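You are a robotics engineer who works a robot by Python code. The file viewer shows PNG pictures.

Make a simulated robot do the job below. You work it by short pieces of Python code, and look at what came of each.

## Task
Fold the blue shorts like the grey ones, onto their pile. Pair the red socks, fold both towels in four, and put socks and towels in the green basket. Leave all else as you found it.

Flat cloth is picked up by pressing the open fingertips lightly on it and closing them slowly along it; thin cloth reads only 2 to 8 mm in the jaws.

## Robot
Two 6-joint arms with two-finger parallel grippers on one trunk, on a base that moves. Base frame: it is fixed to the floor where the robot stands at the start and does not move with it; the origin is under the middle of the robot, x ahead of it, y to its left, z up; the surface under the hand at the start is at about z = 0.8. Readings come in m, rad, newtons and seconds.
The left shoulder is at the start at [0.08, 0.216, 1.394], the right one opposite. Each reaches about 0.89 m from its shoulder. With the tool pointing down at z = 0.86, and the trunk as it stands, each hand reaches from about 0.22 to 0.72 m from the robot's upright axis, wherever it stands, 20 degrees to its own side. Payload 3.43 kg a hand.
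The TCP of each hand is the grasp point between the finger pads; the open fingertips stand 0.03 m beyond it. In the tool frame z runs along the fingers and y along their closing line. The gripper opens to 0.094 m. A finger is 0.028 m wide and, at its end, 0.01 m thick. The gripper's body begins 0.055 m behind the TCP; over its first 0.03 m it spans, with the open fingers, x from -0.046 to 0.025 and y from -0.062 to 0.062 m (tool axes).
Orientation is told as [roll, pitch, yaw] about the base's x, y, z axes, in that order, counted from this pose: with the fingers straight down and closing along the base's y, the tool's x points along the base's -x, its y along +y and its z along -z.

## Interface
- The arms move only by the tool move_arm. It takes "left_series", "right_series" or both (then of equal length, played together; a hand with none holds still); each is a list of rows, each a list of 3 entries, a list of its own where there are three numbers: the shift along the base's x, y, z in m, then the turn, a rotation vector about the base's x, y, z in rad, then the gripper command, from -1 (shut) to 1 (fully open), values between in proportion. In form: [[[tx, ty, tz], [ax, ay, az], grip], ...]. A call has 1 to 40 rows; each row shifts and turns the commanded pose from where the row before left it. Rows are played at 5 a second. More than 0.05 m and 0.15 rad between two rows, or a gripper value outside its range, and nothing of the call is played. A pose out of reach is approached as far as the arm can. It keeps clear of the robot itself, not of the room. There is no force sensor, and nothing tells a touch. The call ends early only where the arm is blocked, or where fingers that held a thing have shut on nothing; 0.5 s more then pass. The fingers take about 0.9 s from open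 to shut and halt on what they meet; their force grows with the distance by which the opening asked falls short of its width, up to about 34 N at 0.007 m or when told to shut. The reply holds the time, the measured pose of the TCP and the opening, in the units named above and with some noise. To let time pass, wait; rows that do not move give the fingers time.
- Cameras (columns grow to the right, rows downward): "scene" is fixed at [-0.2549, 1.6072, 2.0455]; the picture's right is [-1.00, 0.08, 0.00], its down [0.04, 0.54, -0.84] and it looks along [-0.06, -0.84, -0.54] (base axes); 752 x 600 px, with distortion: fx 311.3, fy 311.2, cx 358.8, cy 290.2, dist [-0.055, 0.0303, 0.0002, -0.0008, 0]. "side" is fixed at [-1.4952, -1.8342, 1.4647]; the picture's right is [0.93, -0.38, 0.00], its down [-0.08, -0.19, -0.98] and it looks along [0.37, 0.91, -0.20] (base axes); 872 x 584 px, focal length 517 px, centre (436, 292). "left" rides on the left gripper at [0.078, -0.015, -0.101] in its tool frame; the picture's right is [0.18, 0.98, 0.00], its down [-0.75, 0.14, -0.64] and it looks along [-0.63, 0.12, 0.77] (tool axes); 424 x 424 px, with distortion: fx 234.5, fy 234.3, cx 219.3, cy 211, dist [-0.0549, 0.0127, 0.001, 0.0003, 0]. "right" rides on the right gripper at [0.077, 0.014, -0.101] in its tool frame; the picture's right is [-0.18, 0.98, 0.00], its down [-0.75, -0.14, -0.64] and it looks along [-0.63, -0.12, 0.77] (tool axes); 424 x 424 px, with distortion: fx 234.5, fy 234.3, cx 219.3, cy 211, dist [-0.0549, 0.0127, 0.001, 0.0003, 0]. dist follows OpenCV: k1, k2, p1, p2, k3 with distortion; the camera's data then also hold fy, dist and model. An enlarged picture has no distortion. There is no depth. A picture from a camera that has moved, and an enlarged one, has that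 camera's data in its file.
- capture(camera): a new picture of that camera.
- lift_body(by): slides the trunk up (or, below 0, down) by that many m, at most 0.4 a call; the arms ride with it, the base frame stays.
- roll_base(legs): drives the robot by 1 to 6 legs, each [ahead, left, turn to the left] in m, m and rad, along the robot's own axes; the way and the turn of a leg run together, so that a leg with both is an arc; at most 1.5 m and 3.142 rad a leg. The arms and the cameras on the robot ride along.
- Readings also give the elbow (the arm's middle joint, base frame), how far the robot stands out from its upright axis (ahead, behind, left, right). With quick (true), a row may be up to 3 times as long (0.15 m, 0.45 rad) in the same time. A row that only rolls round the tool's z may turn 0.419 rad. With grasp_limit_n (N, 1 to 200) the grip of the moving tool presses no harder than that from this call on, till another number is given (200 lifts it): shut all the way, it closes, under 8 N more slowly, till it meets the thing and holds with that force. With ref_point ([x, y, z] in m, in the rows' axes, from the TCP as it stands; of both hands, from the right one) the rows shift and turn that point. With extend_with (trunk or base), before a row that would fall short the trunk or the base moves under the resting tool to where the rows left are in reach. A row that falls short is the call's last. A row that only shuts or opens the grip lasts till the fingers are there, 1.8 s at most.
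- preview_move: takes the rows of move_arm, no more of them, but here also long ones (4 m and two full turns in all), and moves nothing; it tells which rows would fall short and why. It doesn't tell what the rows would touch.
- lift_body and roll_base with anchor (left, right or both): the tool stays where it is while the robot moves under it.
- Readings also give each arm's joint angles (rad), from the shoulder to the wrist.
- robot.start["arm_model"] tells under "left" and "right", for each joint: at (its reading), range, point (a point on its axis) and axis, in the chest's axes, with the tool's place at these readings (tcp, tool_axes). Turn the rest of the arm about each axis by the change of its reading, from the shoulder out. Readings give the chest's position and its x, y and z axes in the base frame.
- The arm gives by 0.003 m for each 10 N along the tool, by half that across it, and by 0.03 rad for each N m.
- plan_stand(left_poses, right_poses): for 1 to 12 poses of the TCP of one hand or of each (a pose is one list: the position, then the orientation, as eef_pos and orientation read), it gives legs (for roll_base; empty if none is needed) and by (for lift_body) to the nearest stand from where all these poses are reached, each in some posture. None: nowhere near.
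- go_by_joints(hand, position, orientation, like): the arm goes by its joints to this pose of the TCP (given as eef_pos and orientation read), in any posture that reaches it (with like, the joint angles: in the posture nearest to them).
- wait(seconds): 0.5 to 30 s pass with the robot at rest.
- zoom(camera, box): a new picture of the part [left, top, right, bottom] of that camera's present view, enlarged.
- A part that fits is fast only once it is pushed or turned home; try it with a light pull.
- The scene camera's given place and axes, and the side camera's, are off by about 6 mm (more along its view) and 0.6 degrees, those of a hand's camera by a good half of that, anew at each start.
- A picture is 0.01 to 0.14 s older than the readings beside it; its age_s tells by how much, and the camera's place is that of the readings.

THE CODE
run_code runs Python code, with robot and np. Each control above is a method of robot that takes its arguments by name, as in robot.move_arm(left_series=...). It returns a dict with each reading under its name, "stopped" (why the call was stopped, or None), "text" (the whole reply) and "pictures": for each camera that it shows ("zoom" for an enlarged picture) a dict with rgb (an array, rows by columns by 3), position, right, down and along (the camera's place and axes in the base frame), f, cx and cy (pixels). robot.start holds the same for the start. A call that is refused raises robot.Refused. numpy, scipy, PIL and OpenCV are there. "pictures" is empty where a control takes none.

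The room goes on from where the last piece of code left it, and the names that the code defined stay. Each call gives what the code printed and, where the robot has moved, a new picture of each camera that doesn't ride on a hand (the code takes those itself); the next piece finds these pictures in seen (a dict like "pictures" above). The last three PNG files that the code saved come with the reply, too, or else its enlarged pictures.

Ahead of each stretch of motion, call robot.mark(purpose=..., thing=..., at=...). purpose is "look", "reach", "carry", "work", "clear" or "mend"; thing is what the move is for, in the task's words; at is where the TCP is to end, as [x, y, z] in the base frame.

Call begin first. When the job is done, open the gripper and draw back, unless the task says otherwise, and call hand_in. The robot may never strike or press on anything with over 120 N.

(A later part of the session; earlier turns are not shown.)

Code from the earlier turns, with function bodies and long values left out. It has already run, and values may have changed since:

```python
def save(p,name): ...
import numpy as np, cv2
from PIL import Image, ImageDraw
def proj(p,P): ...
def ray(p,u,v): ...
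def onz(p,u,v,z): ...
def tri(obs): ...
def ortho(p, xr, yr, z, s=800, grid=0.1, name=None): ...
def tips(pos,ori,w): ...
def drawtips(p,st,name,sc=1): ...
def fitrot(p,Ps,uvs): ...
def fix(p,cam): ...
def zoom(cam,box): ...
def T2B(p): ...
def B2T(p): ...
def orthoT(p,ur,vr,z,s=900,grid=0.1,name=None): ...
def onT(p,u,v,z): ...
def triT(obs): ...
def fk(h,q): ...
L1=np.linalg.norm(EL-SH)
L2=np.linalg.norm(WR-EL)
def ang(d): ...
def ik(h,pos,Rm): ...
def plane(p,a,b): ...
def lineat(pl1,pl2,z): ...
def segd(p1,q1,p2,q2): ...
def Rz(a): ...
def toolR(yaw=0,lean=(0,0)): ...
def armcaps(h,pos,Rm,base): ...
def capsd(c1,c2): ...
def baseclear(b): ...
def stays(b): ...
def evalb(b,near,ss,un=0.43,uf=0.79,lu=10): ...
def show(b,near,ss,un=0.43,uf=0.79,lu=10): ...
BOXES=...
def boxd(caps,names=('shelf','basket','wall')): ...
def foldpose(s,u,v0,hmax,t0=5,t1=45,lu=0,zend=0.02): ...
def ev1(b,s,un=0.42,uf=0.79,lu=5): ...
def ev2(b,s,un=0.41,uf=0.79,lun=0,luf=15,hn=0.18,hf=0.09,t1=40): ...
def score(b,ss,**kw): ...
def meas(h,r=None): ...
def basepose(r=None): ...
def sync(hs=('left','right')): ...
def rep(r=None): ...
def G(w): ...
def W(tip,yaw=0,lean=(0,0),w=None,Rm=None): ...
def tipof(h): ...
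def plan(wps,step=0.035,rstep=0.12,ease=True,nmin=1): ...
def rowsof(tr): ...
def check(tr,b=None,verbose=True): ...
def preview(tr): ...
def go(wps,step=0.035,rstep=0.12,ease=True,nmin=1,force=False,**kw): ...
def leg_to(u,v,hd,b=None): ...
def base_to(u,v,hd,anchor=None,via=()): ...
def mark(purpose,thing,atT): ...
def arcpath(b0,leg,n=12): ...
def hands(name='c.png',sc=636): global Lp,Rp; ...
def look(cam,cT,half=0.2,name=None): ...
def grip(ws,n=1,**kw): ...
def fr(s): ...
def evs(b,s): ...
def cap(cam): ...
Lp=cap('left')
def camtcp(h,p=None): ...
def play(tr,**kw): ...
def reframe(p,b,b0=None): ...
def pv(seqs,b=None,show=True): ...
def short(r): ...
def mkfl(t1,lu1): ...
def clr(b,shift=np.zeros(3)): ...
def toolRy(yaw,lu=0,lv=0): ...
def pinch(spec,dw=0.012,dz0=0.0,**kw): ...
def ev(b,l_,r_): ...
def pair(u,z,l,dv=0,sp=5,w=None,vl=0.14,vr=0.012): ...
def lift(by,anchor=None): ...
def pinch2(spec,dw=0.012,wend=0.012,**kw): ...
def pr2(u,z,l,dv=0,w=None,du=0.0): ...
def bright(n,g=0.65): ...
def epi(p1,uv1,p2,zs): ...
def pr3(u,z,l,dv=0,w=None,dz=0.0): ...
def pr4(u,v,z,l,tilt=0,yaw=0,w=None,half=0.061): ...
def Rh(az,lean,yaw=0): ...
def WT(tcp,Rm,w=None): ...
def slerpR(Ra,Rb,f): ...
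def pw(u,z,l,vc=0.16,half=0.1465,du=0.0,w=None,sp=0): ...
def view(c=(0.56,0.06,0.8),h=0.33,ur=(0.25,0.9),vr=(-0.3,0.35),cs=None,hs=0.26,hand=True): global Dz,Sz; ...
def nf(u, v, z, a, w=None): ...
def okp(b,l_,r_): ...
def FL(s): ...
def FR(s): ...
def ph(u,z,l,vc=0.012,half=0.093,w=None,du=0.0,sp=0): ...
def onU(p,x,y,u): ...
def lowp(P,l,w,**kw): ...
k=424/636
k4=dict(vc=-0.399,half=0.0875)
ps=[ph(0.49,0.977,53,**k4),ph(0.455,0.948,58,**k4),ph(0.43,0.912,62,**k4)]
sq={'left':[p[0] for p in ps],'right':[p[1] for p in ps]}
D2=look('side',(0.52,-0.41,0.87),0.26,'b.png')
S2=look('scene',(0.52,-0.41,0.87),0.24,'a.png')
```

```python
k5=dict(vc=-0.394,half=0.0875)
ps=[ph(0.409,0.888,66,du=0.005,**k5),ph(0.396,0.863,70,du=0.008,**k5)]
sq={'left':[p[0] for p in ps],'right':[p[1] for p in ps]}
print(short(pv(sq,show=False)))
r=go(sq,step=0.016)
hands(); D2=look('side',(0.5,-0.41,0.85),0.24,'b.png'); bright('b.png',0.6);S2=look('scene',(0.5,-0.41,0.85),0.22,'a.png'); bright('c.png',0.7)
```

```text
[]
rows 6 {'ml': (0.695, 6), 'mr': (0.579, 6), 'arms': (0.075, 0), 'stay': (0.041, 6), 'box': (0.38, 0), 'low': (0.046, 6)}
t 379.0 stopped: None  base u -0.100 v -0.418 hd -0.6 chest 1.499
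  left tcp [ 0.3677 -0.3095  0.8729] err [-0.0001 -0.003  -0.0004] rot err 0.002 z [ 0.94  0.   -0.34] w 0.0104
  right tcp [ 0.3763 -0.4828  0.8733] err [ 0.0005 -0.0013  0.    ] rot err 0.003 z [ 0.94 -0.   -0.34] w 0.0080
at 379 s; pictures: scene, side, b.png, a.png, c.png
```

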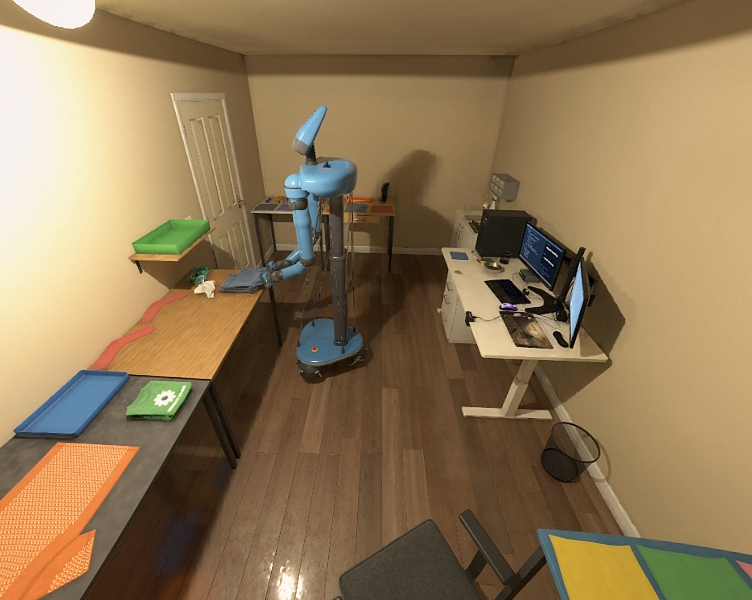

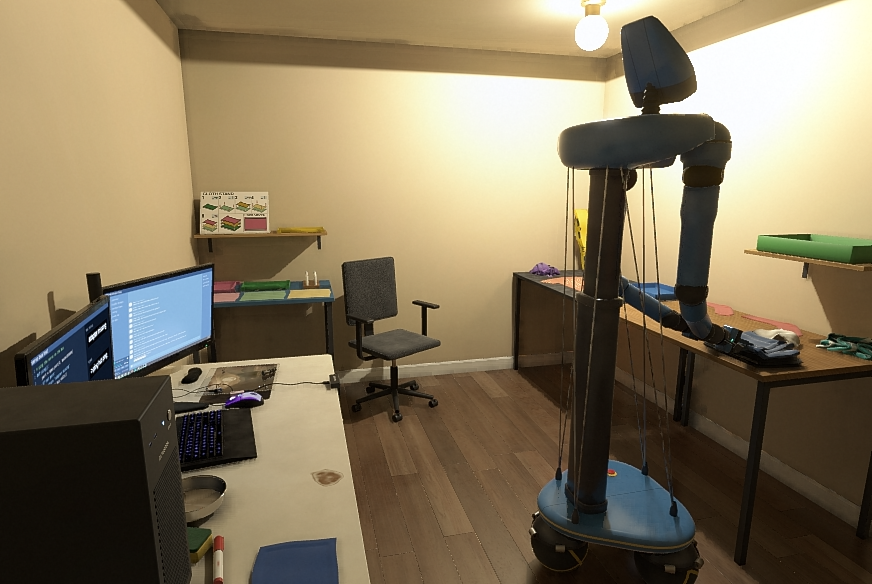

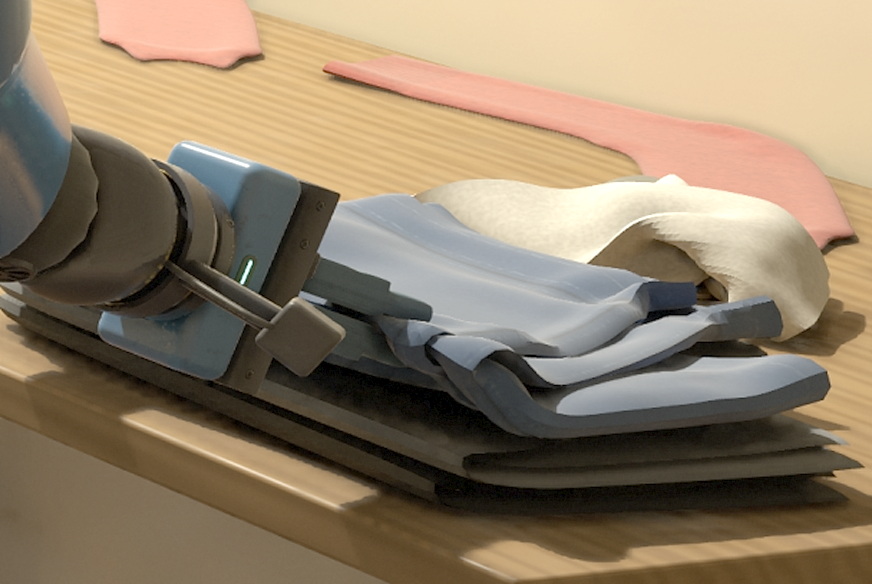

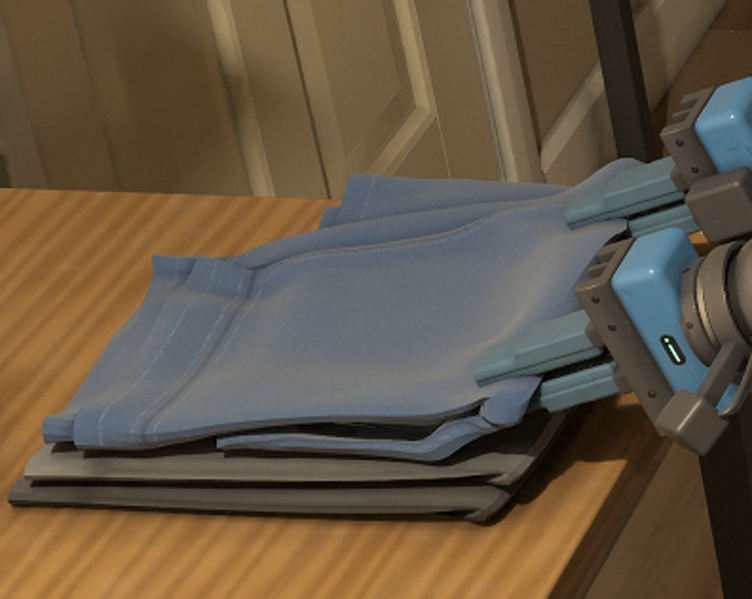

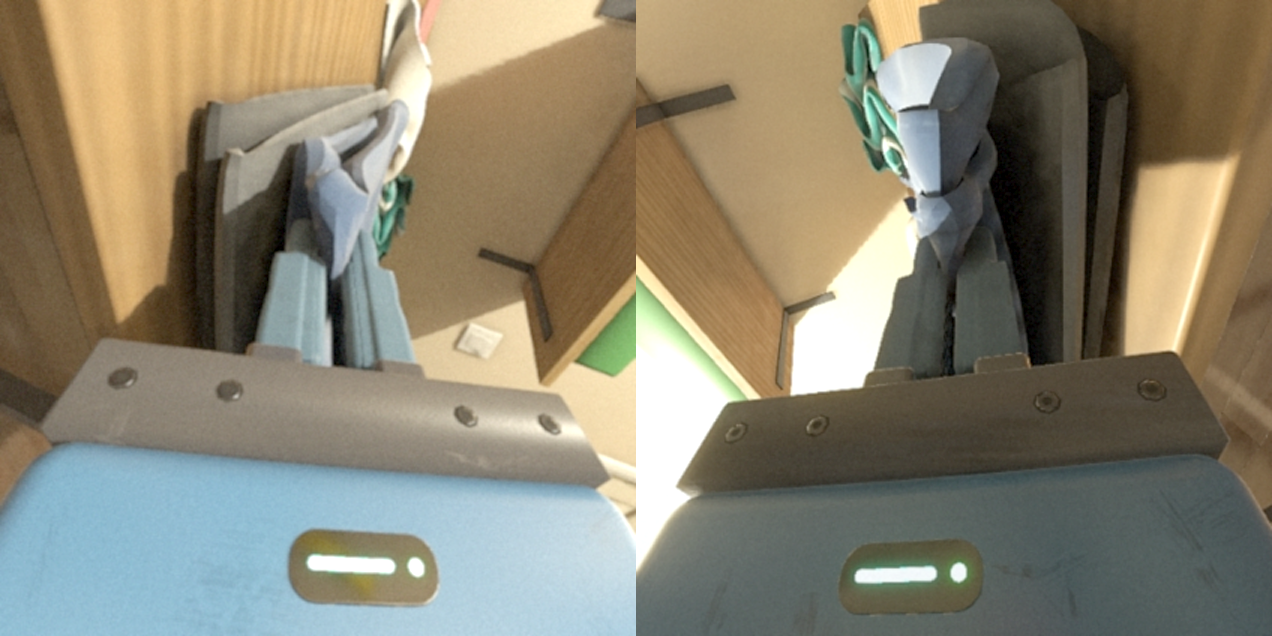

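```python
ps=[ph(0.401,0.853,71,du=0.008,**k5),ph(0.418,0.852,71,du=0.006,**k5)]
r=go({'left':[p[0] for p in ps],'right':[p[1] for p in ps]},step=0.012,nmin=3)
mark('clear','blue shorts',(0.30,-0.3,0.9))
ps=[ph(0.42,0.867,71,du=0.006,w=0.04,**k5),ph(0.39,0.867,71,du=0.006,w=0.044,**k5),ph(0.345,0.869,68,du=0.006,w=0.046,**k5),ph(0.335,0.90,60,du=0.006,**k5),ph(0.36,0.95,46,du=0.006,**k5)]
sq={'left':[p[0] for p in ps],'right':[p[1] for p in ps]}
print(short(pv(sq,show=False)))
r=go(sq,step=[0.01,0.016,0.022,0.03,0.035])
D2=look('side',(0.5,-0.41,0.85),0.24,'b.png'); bright('b.png',0.6);S2=look('scene',(0.5,-0.41,0.85),0.22,'a.png'); hands()
```

```text
rows 4 {'ml': (0.529, 4), 'mr': (0.419, 4), 'arms': (0.075, 0), 'stay': (0.039, 2), 'box': (0.424, 4), 'low': (0.023, 4)}
t 380.3 stopped: None  base u -0.100 v -0.418 hd -0.6 chest 1.499
  left tcp [ 0.3891 -0.3086  0.8626] err [-0.0006 -0.0021  0.0008] rot err 0.006 z [ 0.95 -0.   -0.33] w 0.0104
  right tcp [ 0.3952 -0.4829  0.8624] err [-0.0004 -0.0014  0.0006] rot err 0.002 z [ 0.94 -0.   -0.33] w 0.0080
[]
rows 11 {'ml': (0.529, 0), 'mr': (0.419, 0), 'arms': (0.075, 0), 'stay': (0.038, 7), 'box': (0.399, 11), 'low': (0.023, 0)}
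t 383.0 stopped: None  base u -0.100 v -0.418 hd -0.6 chest 1.499
  left tcp [ 0.3381 -0.3087  0.9711] err [-0.0003 -0.0022  0.0003] rot err 0.005 z [ 0.72 -0.   -0.7 ] w 0.0460
  right tcp [ 0.3441 -0.483   0.9706] err [-0.0004 -0.0015 -0.0002] rot err 0.004 z [ 0.72  0.   -0.69] w 0.0468
at 383 s; pictures: scene, side, b.png, a.png, c.png
```

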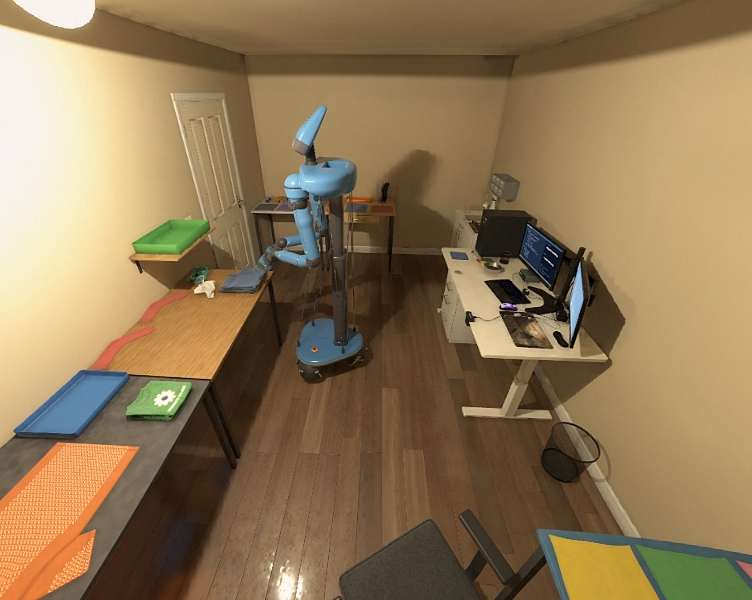

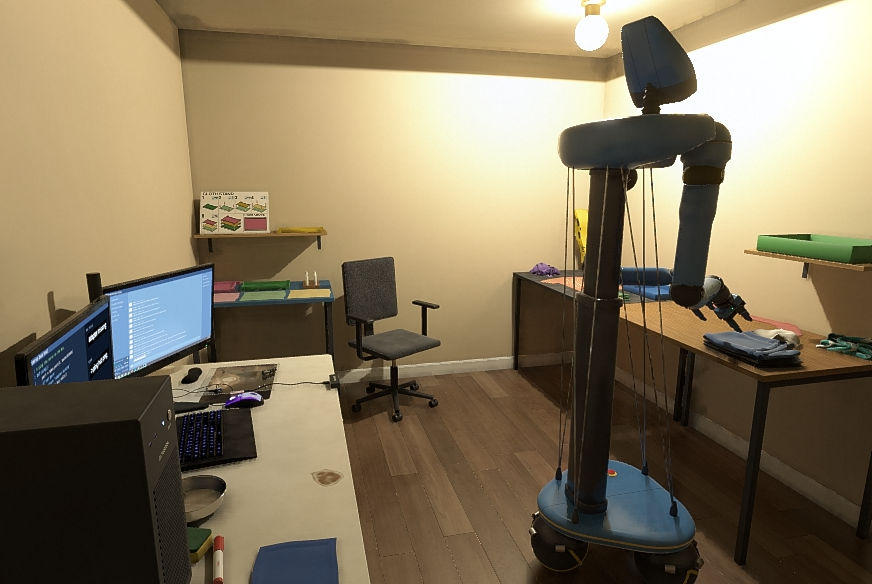

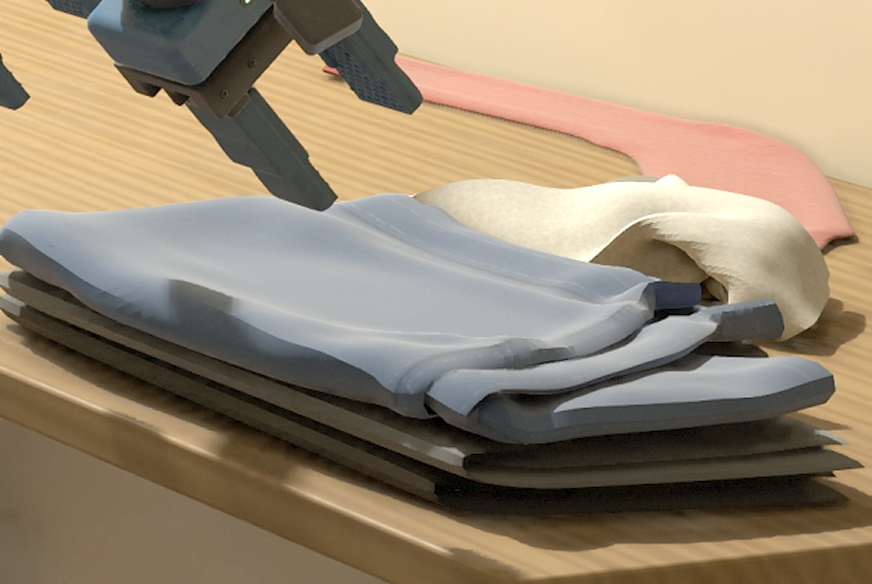

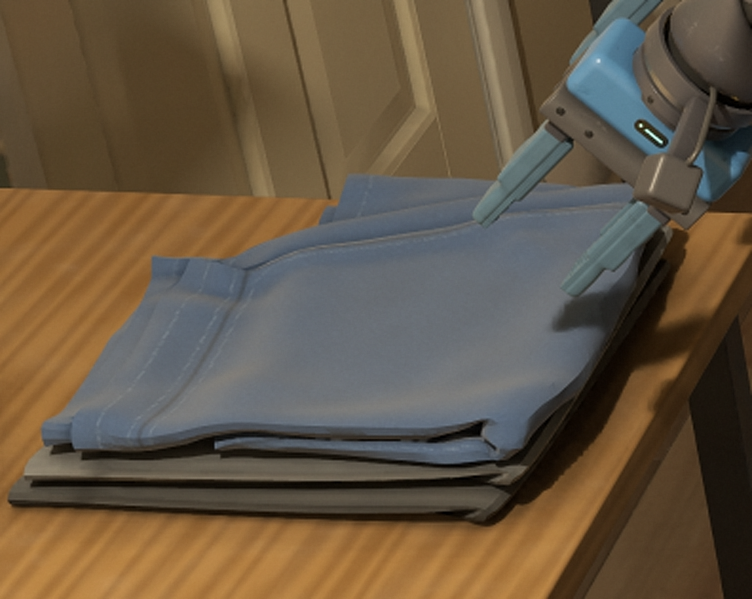

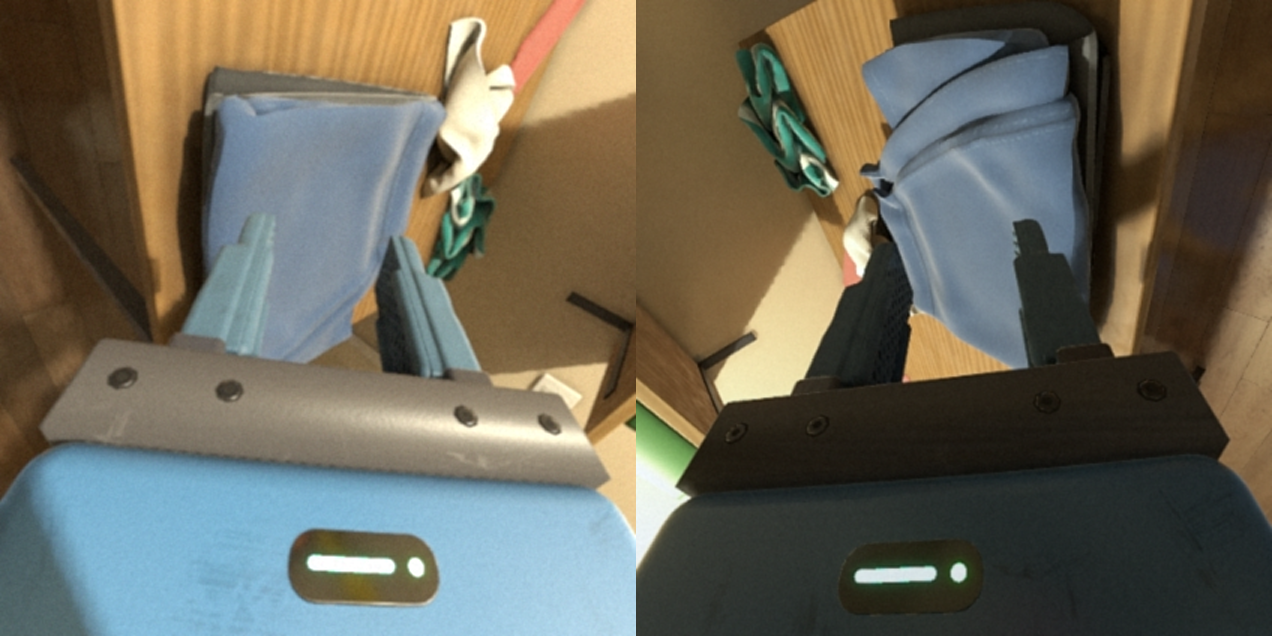

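```python
Sz=look('scene',(0.9,0.0,0.8),0.55); orthoT(Sz,(0.55,1.1),(-0.65,0.6),0.803,1100,0.05,'a.png')
S2=look('scene',(0.95,0.3,0.8),0.22,'b.png'); S3=look('scene',(0.95,-0.08,0.8),0.22,'c.png')
```

```text
at 383 s; pictures: a.png, b.png, c.png
```

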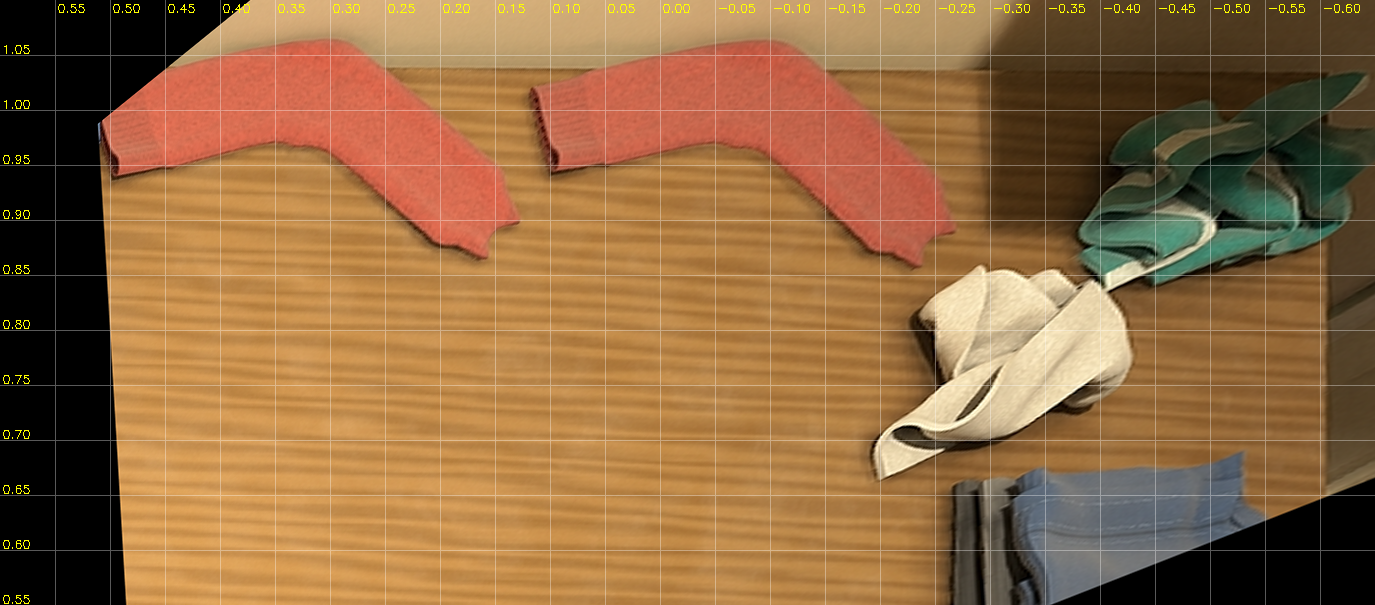

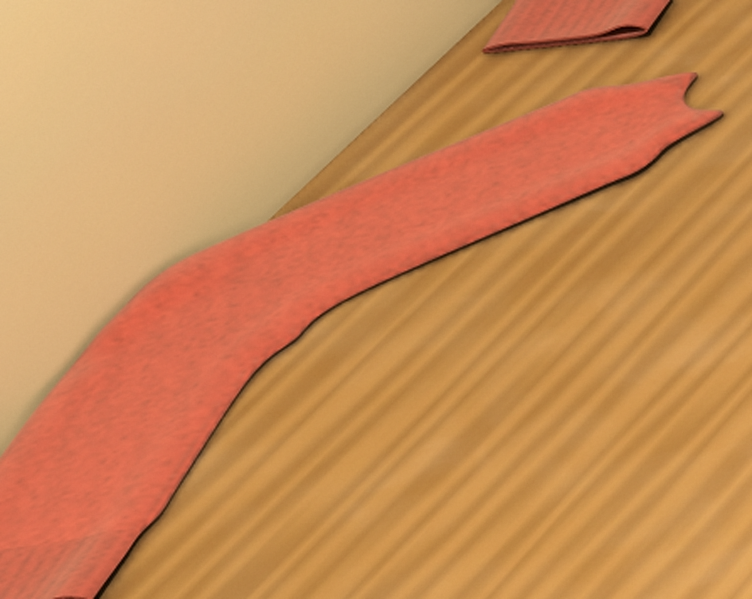

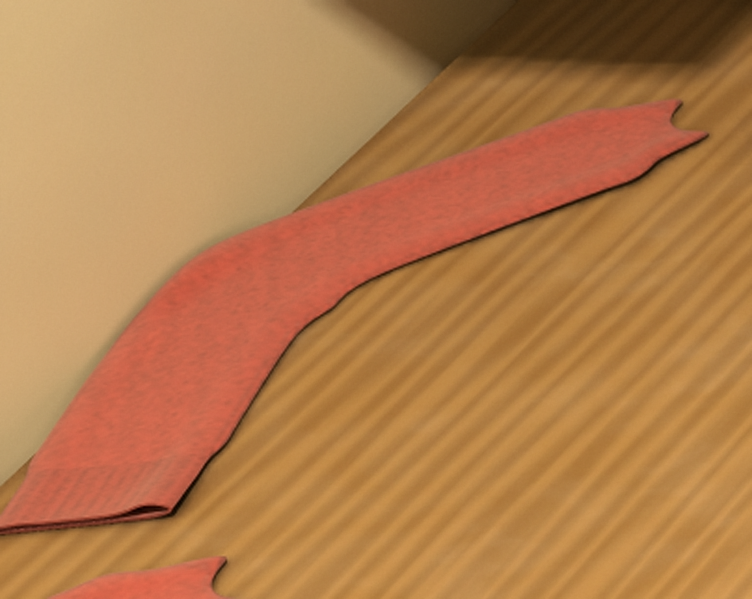

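```python
print(L1,L2,BOXES)
def az(tip,a,l,w=None,yaw=0): return W(tip,Rm=Rh(a,l,yaw),w=w)
for ub,vb,pl,pr in [(0.17,0.22,(0.985,0.452),(0.935,0.21)),(0.17,0.0,(0.985,0.057),(0.935,-0.185))]:
    for ch in (1.15,1.2,1.25,1.3):
        b=(ub,vb,0,ch); out=[]
        for h,p,a in (('left',pl,0),('right',pr,5)):
            for l in range(0,46,2):
                wp=az((*p,0.803),a,l); c,m=armcaps(h,wp[0],wp[1],b)
                if m>0.1: out.append((h,l,round(m,2),round(boxd(c),3),round(boxd(c[:3],('table',)),3))); break
        print(vb,ch,out)
```

```text
0.3643279017588414 0.3197959662034529 {'shelf': ((0.742, 1.06), (-0.604, -0.069), (1.155, 1.18)), 'basket': ((0.752, 1.05), (-0.55, -0.12), (1.176, 1.248)), 'wall': ((1.06, 1.5), (-2, 2), (0, 3)), 'table': ((0.345, 1.06), (-0.61, 2.0), (0.73, 0.8))}
0.22 1.15 [('left', 20, np.float64(0.13), np.float64(0.058), np.float64(0.075)), ('right', 14, np.float64(0.11), np.float64(0.098), np.float64(0.079))]
0.22 1.2 [('left', 24, np.float64(0.15), np.float64(0.059), np.float64(0.072)), ('right', 18, np.float64(0.13), np.float64(0.106), np.float64(0.077))]
0.22 1.25 [('left', 28, np.float64(0.12), np.float64(0.06), np.float64(0.068)), ('right', 22, np.float64(0.11), np.float64(0.109), np.float64(0.074))]
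0.22 1.3 [('left', 38, np.float64(0.13), np.float64(0.061), np.float64(0.055)), ('right', 30, np.float64(0.12), np.float64(0.11), np.float64(0.066))]
0.0 1.15 [('left', 26, np.float64(0.15), np.float64(0.059), np.float64(0.07)), ('right', 6, np.float64(0.1), np.float64(0.068), np.float64(0.082))]
0.0 1.2 [('left', 30, np.float64(0.14), np.float64(0.06), np.float64(0.066)), ('right', 10, np.float64(0.14), np.float64(0.07), np.float64(0.081))]
0.0 1.25 [('left', 36, np.float64(0.12), np.float64(0.061), np.float64(0.058)), ('right', 14, np.float64(0.14), np.float64(0.062), np.float64(0.079))]
0.0 1.3 [('right', 20, np.float64(0.15), np.float64(0.06), np.float64(0.075))]
at 383 s; pictures: none, as the robot has not moved
```

```python
mark('reach','left red sock',(0.98,0.465,0.835))
base_to(0.16,0.215,0)
dz=basepose()[3]-1.2
sl=[az((0.80,0.40,1.08),0,34,0.045,-45),az((0.965,0.465,0.86+dz),0,24,0.042)]
sr=[az((0.78,0.17,1.08),0,30,0.045,45),az((0.91,0.192,0.86+dz),0,18,0.042)]
print(short(pv({'left':sl,'right':sr},show=False))); check(plan({'left':sl,'right':sr}))
```

```text
t 386.9 stopped: None  base u 0.147 v 0.216 hd 0.9 chest 1.499
  left tcp [0.5863 0.3318 0.9713] err [0. 0. 0.] rot err 0.000 z [ 0.72  0.02 -0.7 ] w 0.0460
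  right tcp [0.596  0.1573 0.9704] err [0. 0. 0.] rot err 0.000 z [ 0.72  0.02 -0.69] w 0.0468
[]
rows 15 {'ml': (0.203, 15), 'mr': (0.297, 15), 'arms': (0.069, 3), 'stay': (0.042, 3), 'box': (0.079, 15), 'low': (0.157, 0)}
at 387 s; pictures: scene, side
```

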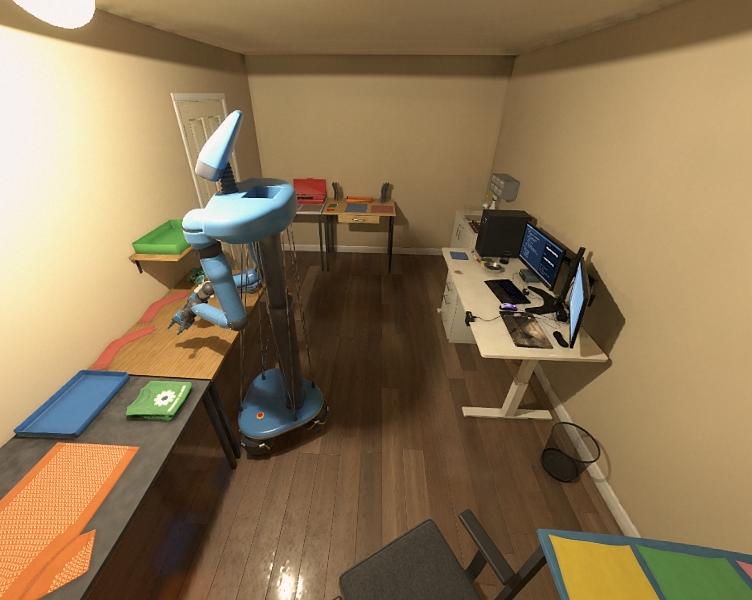

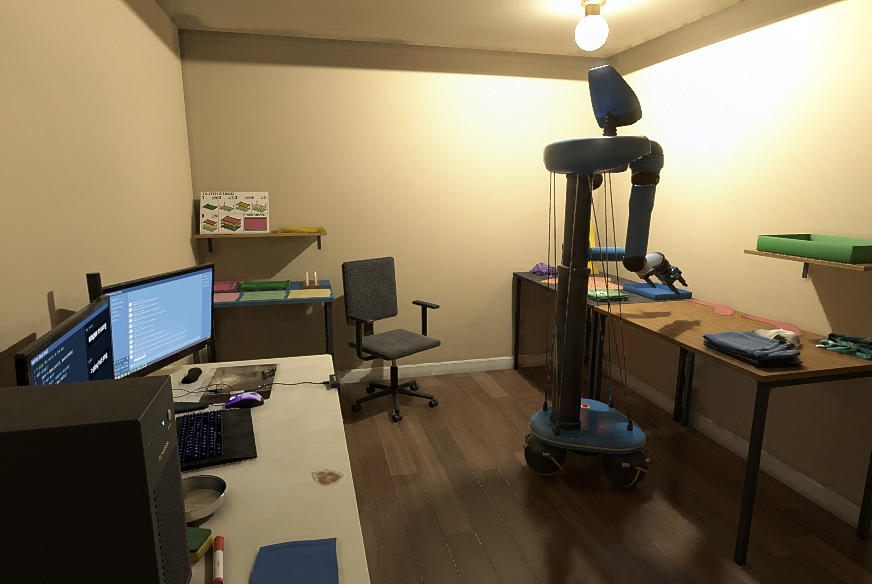

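```python
S2=look('scene',(0.9,0.55,0.82),0.22,'a.png'); D2=look('side',(0.9,0.55,0.82),0.22,'b.png')
b=basepose()
for ch in (1.14,1.17,1.2):
    bb=(b[0],b[1],b[2],ch); out=[]
    for h,p,a in (('left',(0.987,0.452),0),('right',(0.927,0.192),5)):
        for l in range(0,46,2):
            wp=az((*p,0.806),a,l); c,m=armcaps(h,wp[0],wp[1],bb)
            if m>0.1: out.append((h,l,round(m,2))); break
    print(ch,out)
```

```text
1.14 [('left', 28, np.float64(0.15)), ('right', 16, np.float64(0.13))]
1.17 [('left', 30, np.float64(0.15)), ('right', 18, np.float64(0.14))]
1.2 [('left', 32, np.float64(0.13)), ('right', 20, np.float64(0.14))]
at 387 s; pictures: a.png, b.png
```

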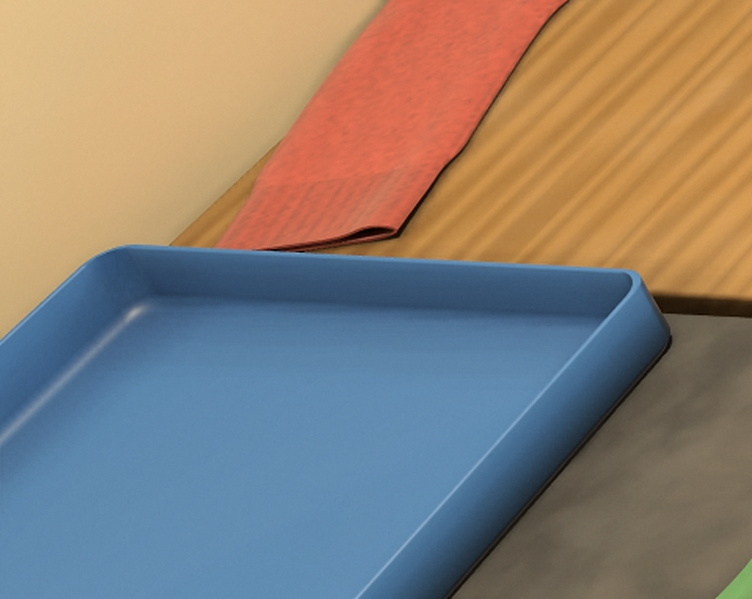

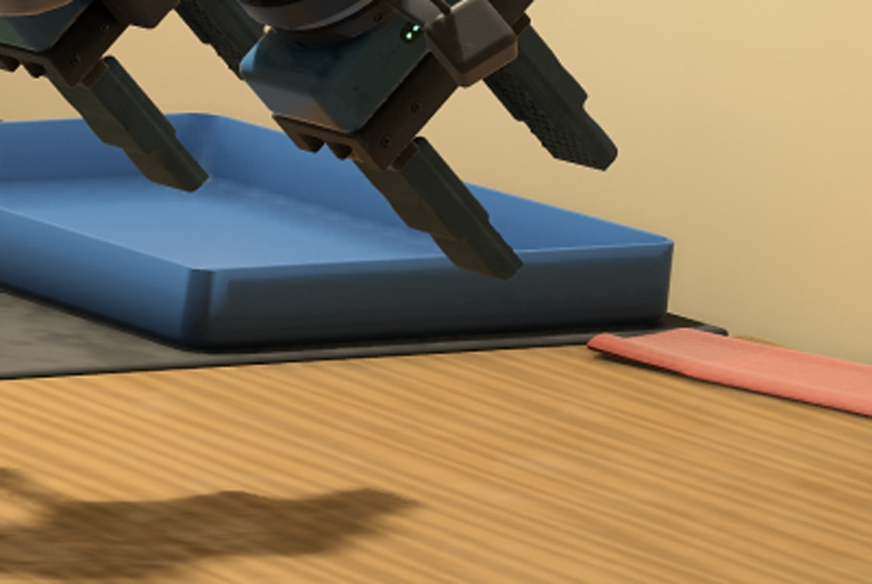

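```python
sl=[az((0.80,0.40,1.08),0,38,0.045,-45),az((0.965,0.46,0.855+dz),0,31,0.042)]
sr=[az((0.78,0.17,1.08),0,32,0.045,45),az((0.912,0.192,0.855+dz),5,20,0.042)]
r=go({'left':sl,'right':sr},step=0.042,rstep=0.14)
lift(-dz)
hands(); Sz=look('scene',(0.92,0.33,0.82),0.25,'a.png')
orthoT(Lp,(0.8,1.1),(0.3,0.6),0.804,1200,0.05,'l.png'); orthoT(Rp,(0.8,1.1),(0.05,0.35),0.804,1200,0.05,'r.png')
def hcat(ns,out):
    ims=[np.array(Image.open(n).convert('RGB')) for n in ns]; H=max(i.shape[0] for i in ims)
    Image.fromarray(np.hstack([np.pad(i,((0,H-i.shape[0]),(0,4),(0,0))) for i in ims])).save(out)
hcat(['l.png','r.png'],'b.png'); bright('a.png',1.0); bright('c.png',1.0)
```

```text
rows 13 {'ml': (0.373, 13), 'mr': (0.343, 13), 'arms': (0.071, 3), 'stay': (0.042, 2), 'box': (0.08, 13), 'low': (0.157, 0)}
t 390.0 stopped: None  base u 0.147 v 0.216 hd 0.9 chest 1.499
  left tcp [0.9501 0.4619 1.179 ] err [ 0.0006  0.0019 -0.0005] rot err 0.003 z [ 0.51 -0.   -0.86] w 0.0432
  right tcp [0.9025 0.193  1.1813] err [ 0.0007  0.0019 -0.0007] rot err 0.004 z [ 0.34  0.03 -0.94] w 0.0436
t 394.0 stopped: None  base u 0.147 v 0.216 hd 0.9 chest 1.200
  left tcp [0.9497 0.462  0.881 ] err [0. 0. 0.] rot err 0.000 z [ 0.51 -0.   -0.86] w 0.0432
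  right tcp [0.9023 0.1929 0.8837] err [0. 0. 0.] rot err 0.000 z [ 0.34  0.03 -0.94] w 0.0436
at 394 s; pictures: scene, side, b.png, a.png, c.png
```

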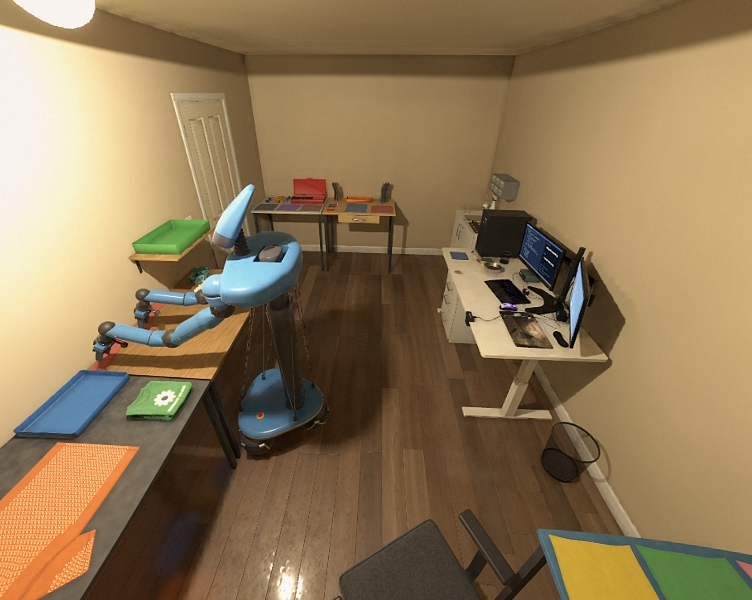

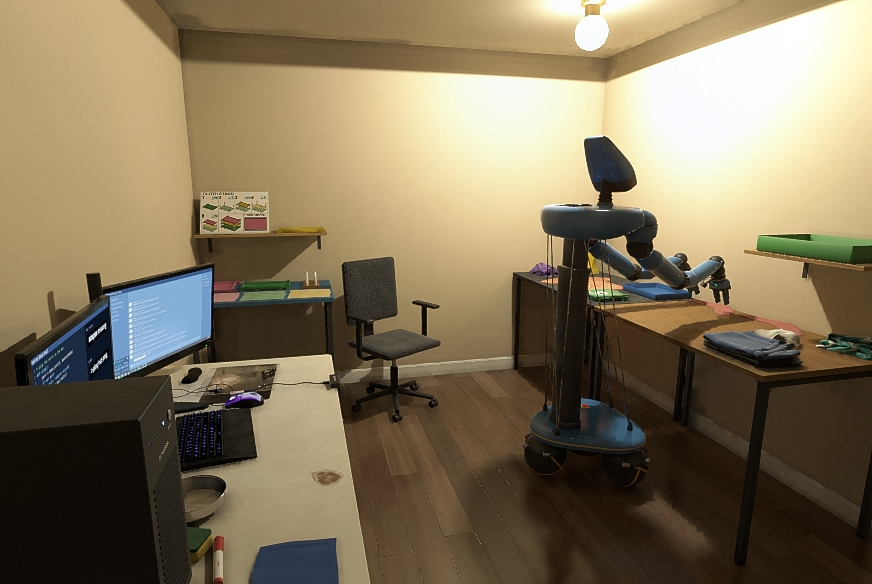

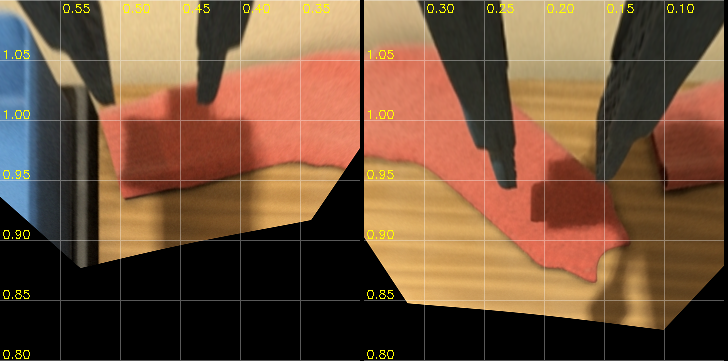

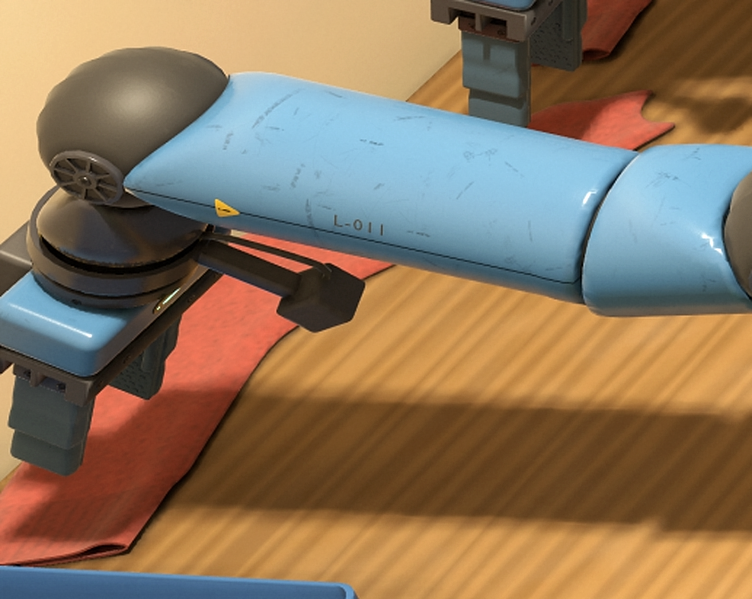

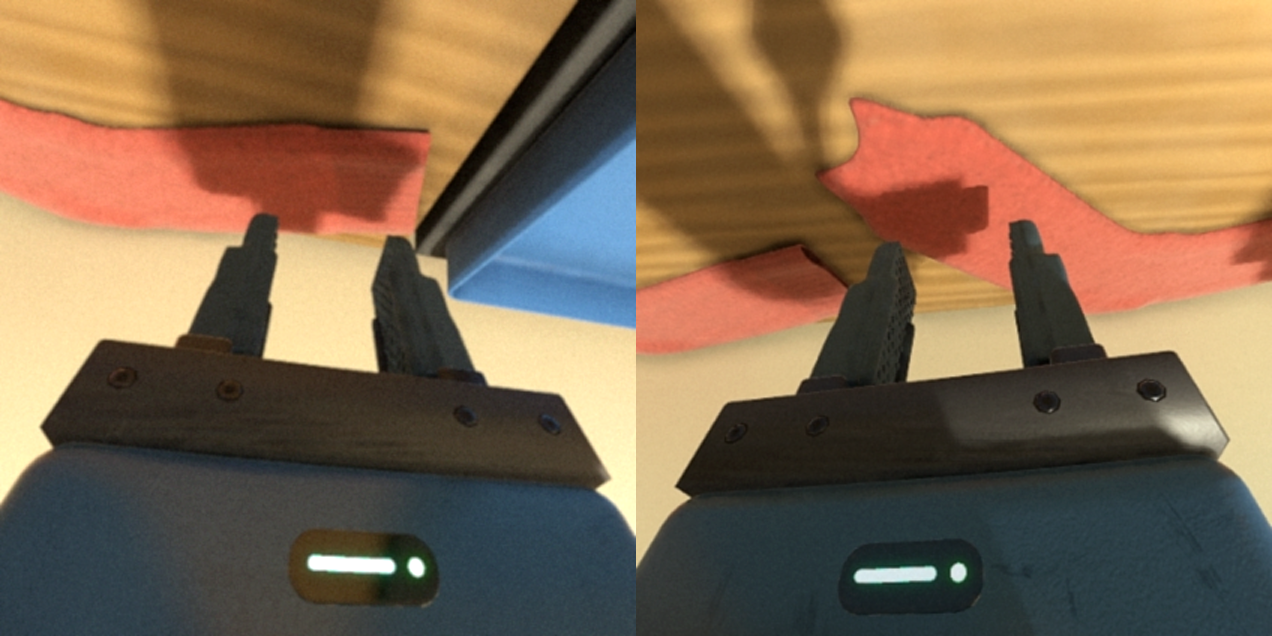

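```python
sl=[az((0.985,0.46,0.8075),0,32,0.042)]; sr=[az((0.928,0.192,0.805),5,20,0.042)]
print(short(pv({'left':sl,'right':sr},show=False)))
r=go({'left':sl,'right':sr},step=0.022)
r=pinch2({'left':sl[0],'right':sr[0]},dw=0.014)
hands(); Sz=look('scene',(0.95,0.33,0.82),0.25,'a.png')
```

```text
[]
rows 4 {'ml': (0.143, 4), 'mr': (0.133, 4), 'arms': (0.115, 4), 'stay': (0.084, 4), 'box': (0.06, 4), 'low': (0.055, 4)}
t 395.8 stopped: None  base u 0.147 v 0.216 hd 0.9 chest 1.200
  left tcp [0.9687 0.4593 0.8341] err [-0.0004 -0.0007  0.0012] rot err 0.006 z [ 0.53 -0.   -0.85] w 0.0400
  right tcp [0.9178 0.1906 0.8347] err [ 0.0001 -0.0005  0.0015] rot err 0.006 z [ 0.35  0.03 -0.94] w 0.0392
t 403.3 stopped: None  base u 0.147 v 0.216 hd 0.9 chest 1.200
  left tcp [0.9689 0.4591 0.8342] err [-0.0002 -0.0009  0.0013] rot err 0.006 z [ 0.53  0.   -0.85] w 0.0048
  right tcp [0.9177 0.1907 0.8347] err [-0.     -0.0004  0.0015] rot err 0.005 z [ 0.35  0.03 -0.94] w 0.0048
at 403 s; pictures: scene, side, c.png, a.png
```

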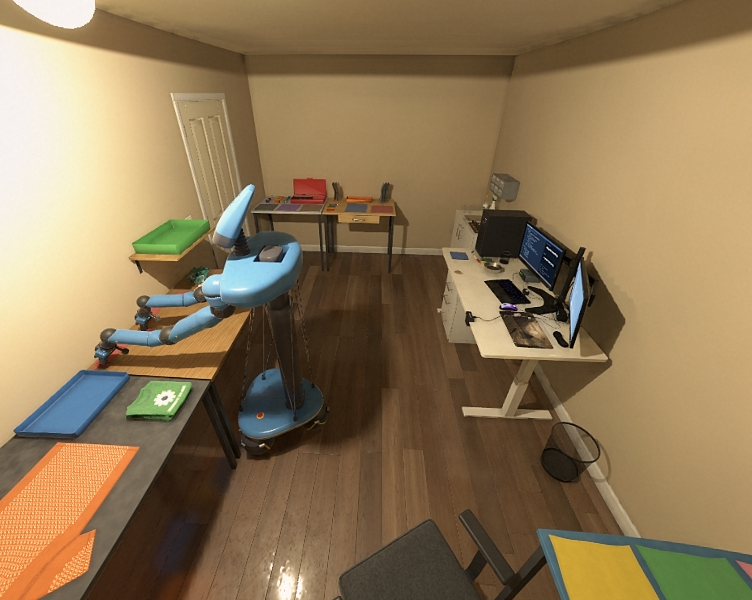

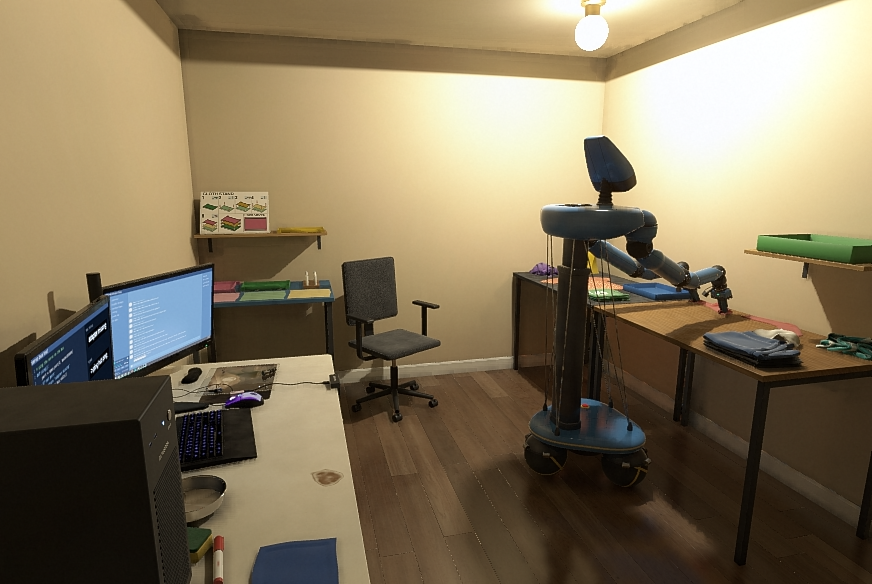

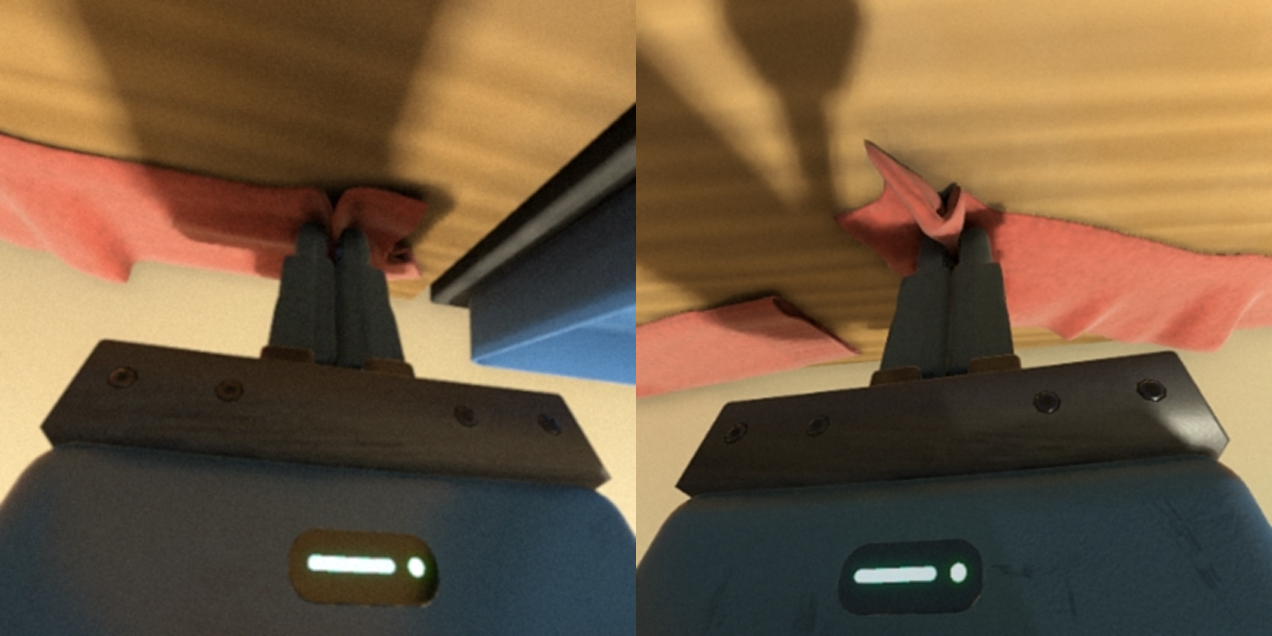

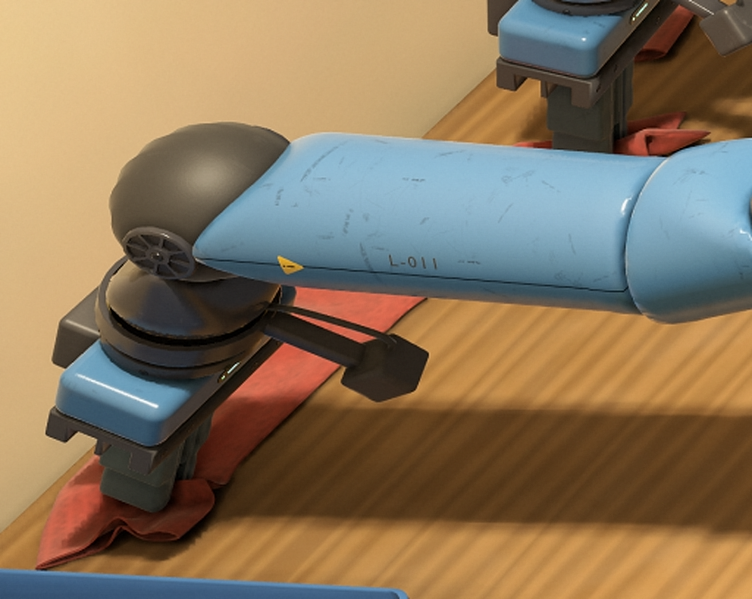

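```python
mark('carry','left red sock',(0.82,0.42,0.835))
sl=[az((0.96,0.447,0.818),0,30),az((0.90,0.425,0.82),0,26),az((0.835,0.405,0.812),0,22),az((0.828,0.403,0.8065),0,22)]
sr=[az((0.905,0.193,0.816),5,20),az((0.843,0.186,0.818),5,18),az((0.778,0.172,0.81),5,16),az((0.771,0.17,0.8055),5,16)]
print(short(pv({'left':sl,'right':sr},show=False)))
r=go({'left':sl,'right':sr},step=0.026)
sl=[az((0.828,0.42,0.807),0,22,0.04),az((0.828,0.422,0.86),0,24,0.044)]
sr=[az((0.772,0.153,0.806),5,16,0.04),az((0.772,0.151,0.86),5,18,0.044)]
r=go({'left':sl,'right':sr},step=[0.008,0.03])
hands(); Sz=look('scene',(0.88,0.15,0.8),0.4); orthoT(Sz,(0.6,1.1),(-0.35,0.55),0.803,1200,0.05,'a.png')
orthoT(Lp,(0.68,0.98),(0.22,0.52),0.804,1400,0.05,'l.png'); orthoT(Rp,(0.68,0.98),(0.02,0.32),0.804,1400,0.05,'r.png'); hcat(['l.png','r.png'],'b.png'); bright('a.png',1.0); bright('c.png',1.0)
```

```text
[]
rows 8 {'ml': (0.143, 0), 'mr': (0.133, 0), 'arms': (0.083, 8), 'stay': (0.084, 8), 'box': (0.06, 0), 'low': (0.041, 8)}
t 405.4 stopped: None  base u 0.147 v 0.216 hd 0.9 chest 1.200
  left tcp [0.8166 0.4024 0.8348] err [-0.0001 -0.0006  0.0005] rot err 0.006 z [ 0.38 -0.   -0.93] w 0.0048
  right tcp [0.763  0.1687 0.8348] err [ 0.0002 -0.0006  0.0005] rot err 0.008 z [ 0.28  0.02 -0.96] w 0.0048
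rows 5 {'ml': (0.227, 5), 'mr': (0.059, 5), 'arms': (0.083, 0), 'stay': (0.084, 5), 'box': (0.179, 5), 'low': (0.038, 3)}
t 406.9 stopped: None  base u 0.147 v 0.216 hd 0.9 chest 1.200
  left tcp [0.8159 0.4216 0.8864] err [ 0.0001 -0.0004 -0.001 ] rot err 0.005 z [ 0.4   0.   -0.92] w 0.0428
  right tcp [0.7629 0.1498 0.8876] err [ 0.0001 -0.0004 -0.0009] rot err 0.004 z [ 0.31  0.03 -0.95] w 0.0432
at 407 s; pictures: scene, side, b.png, a.png, c.png
```

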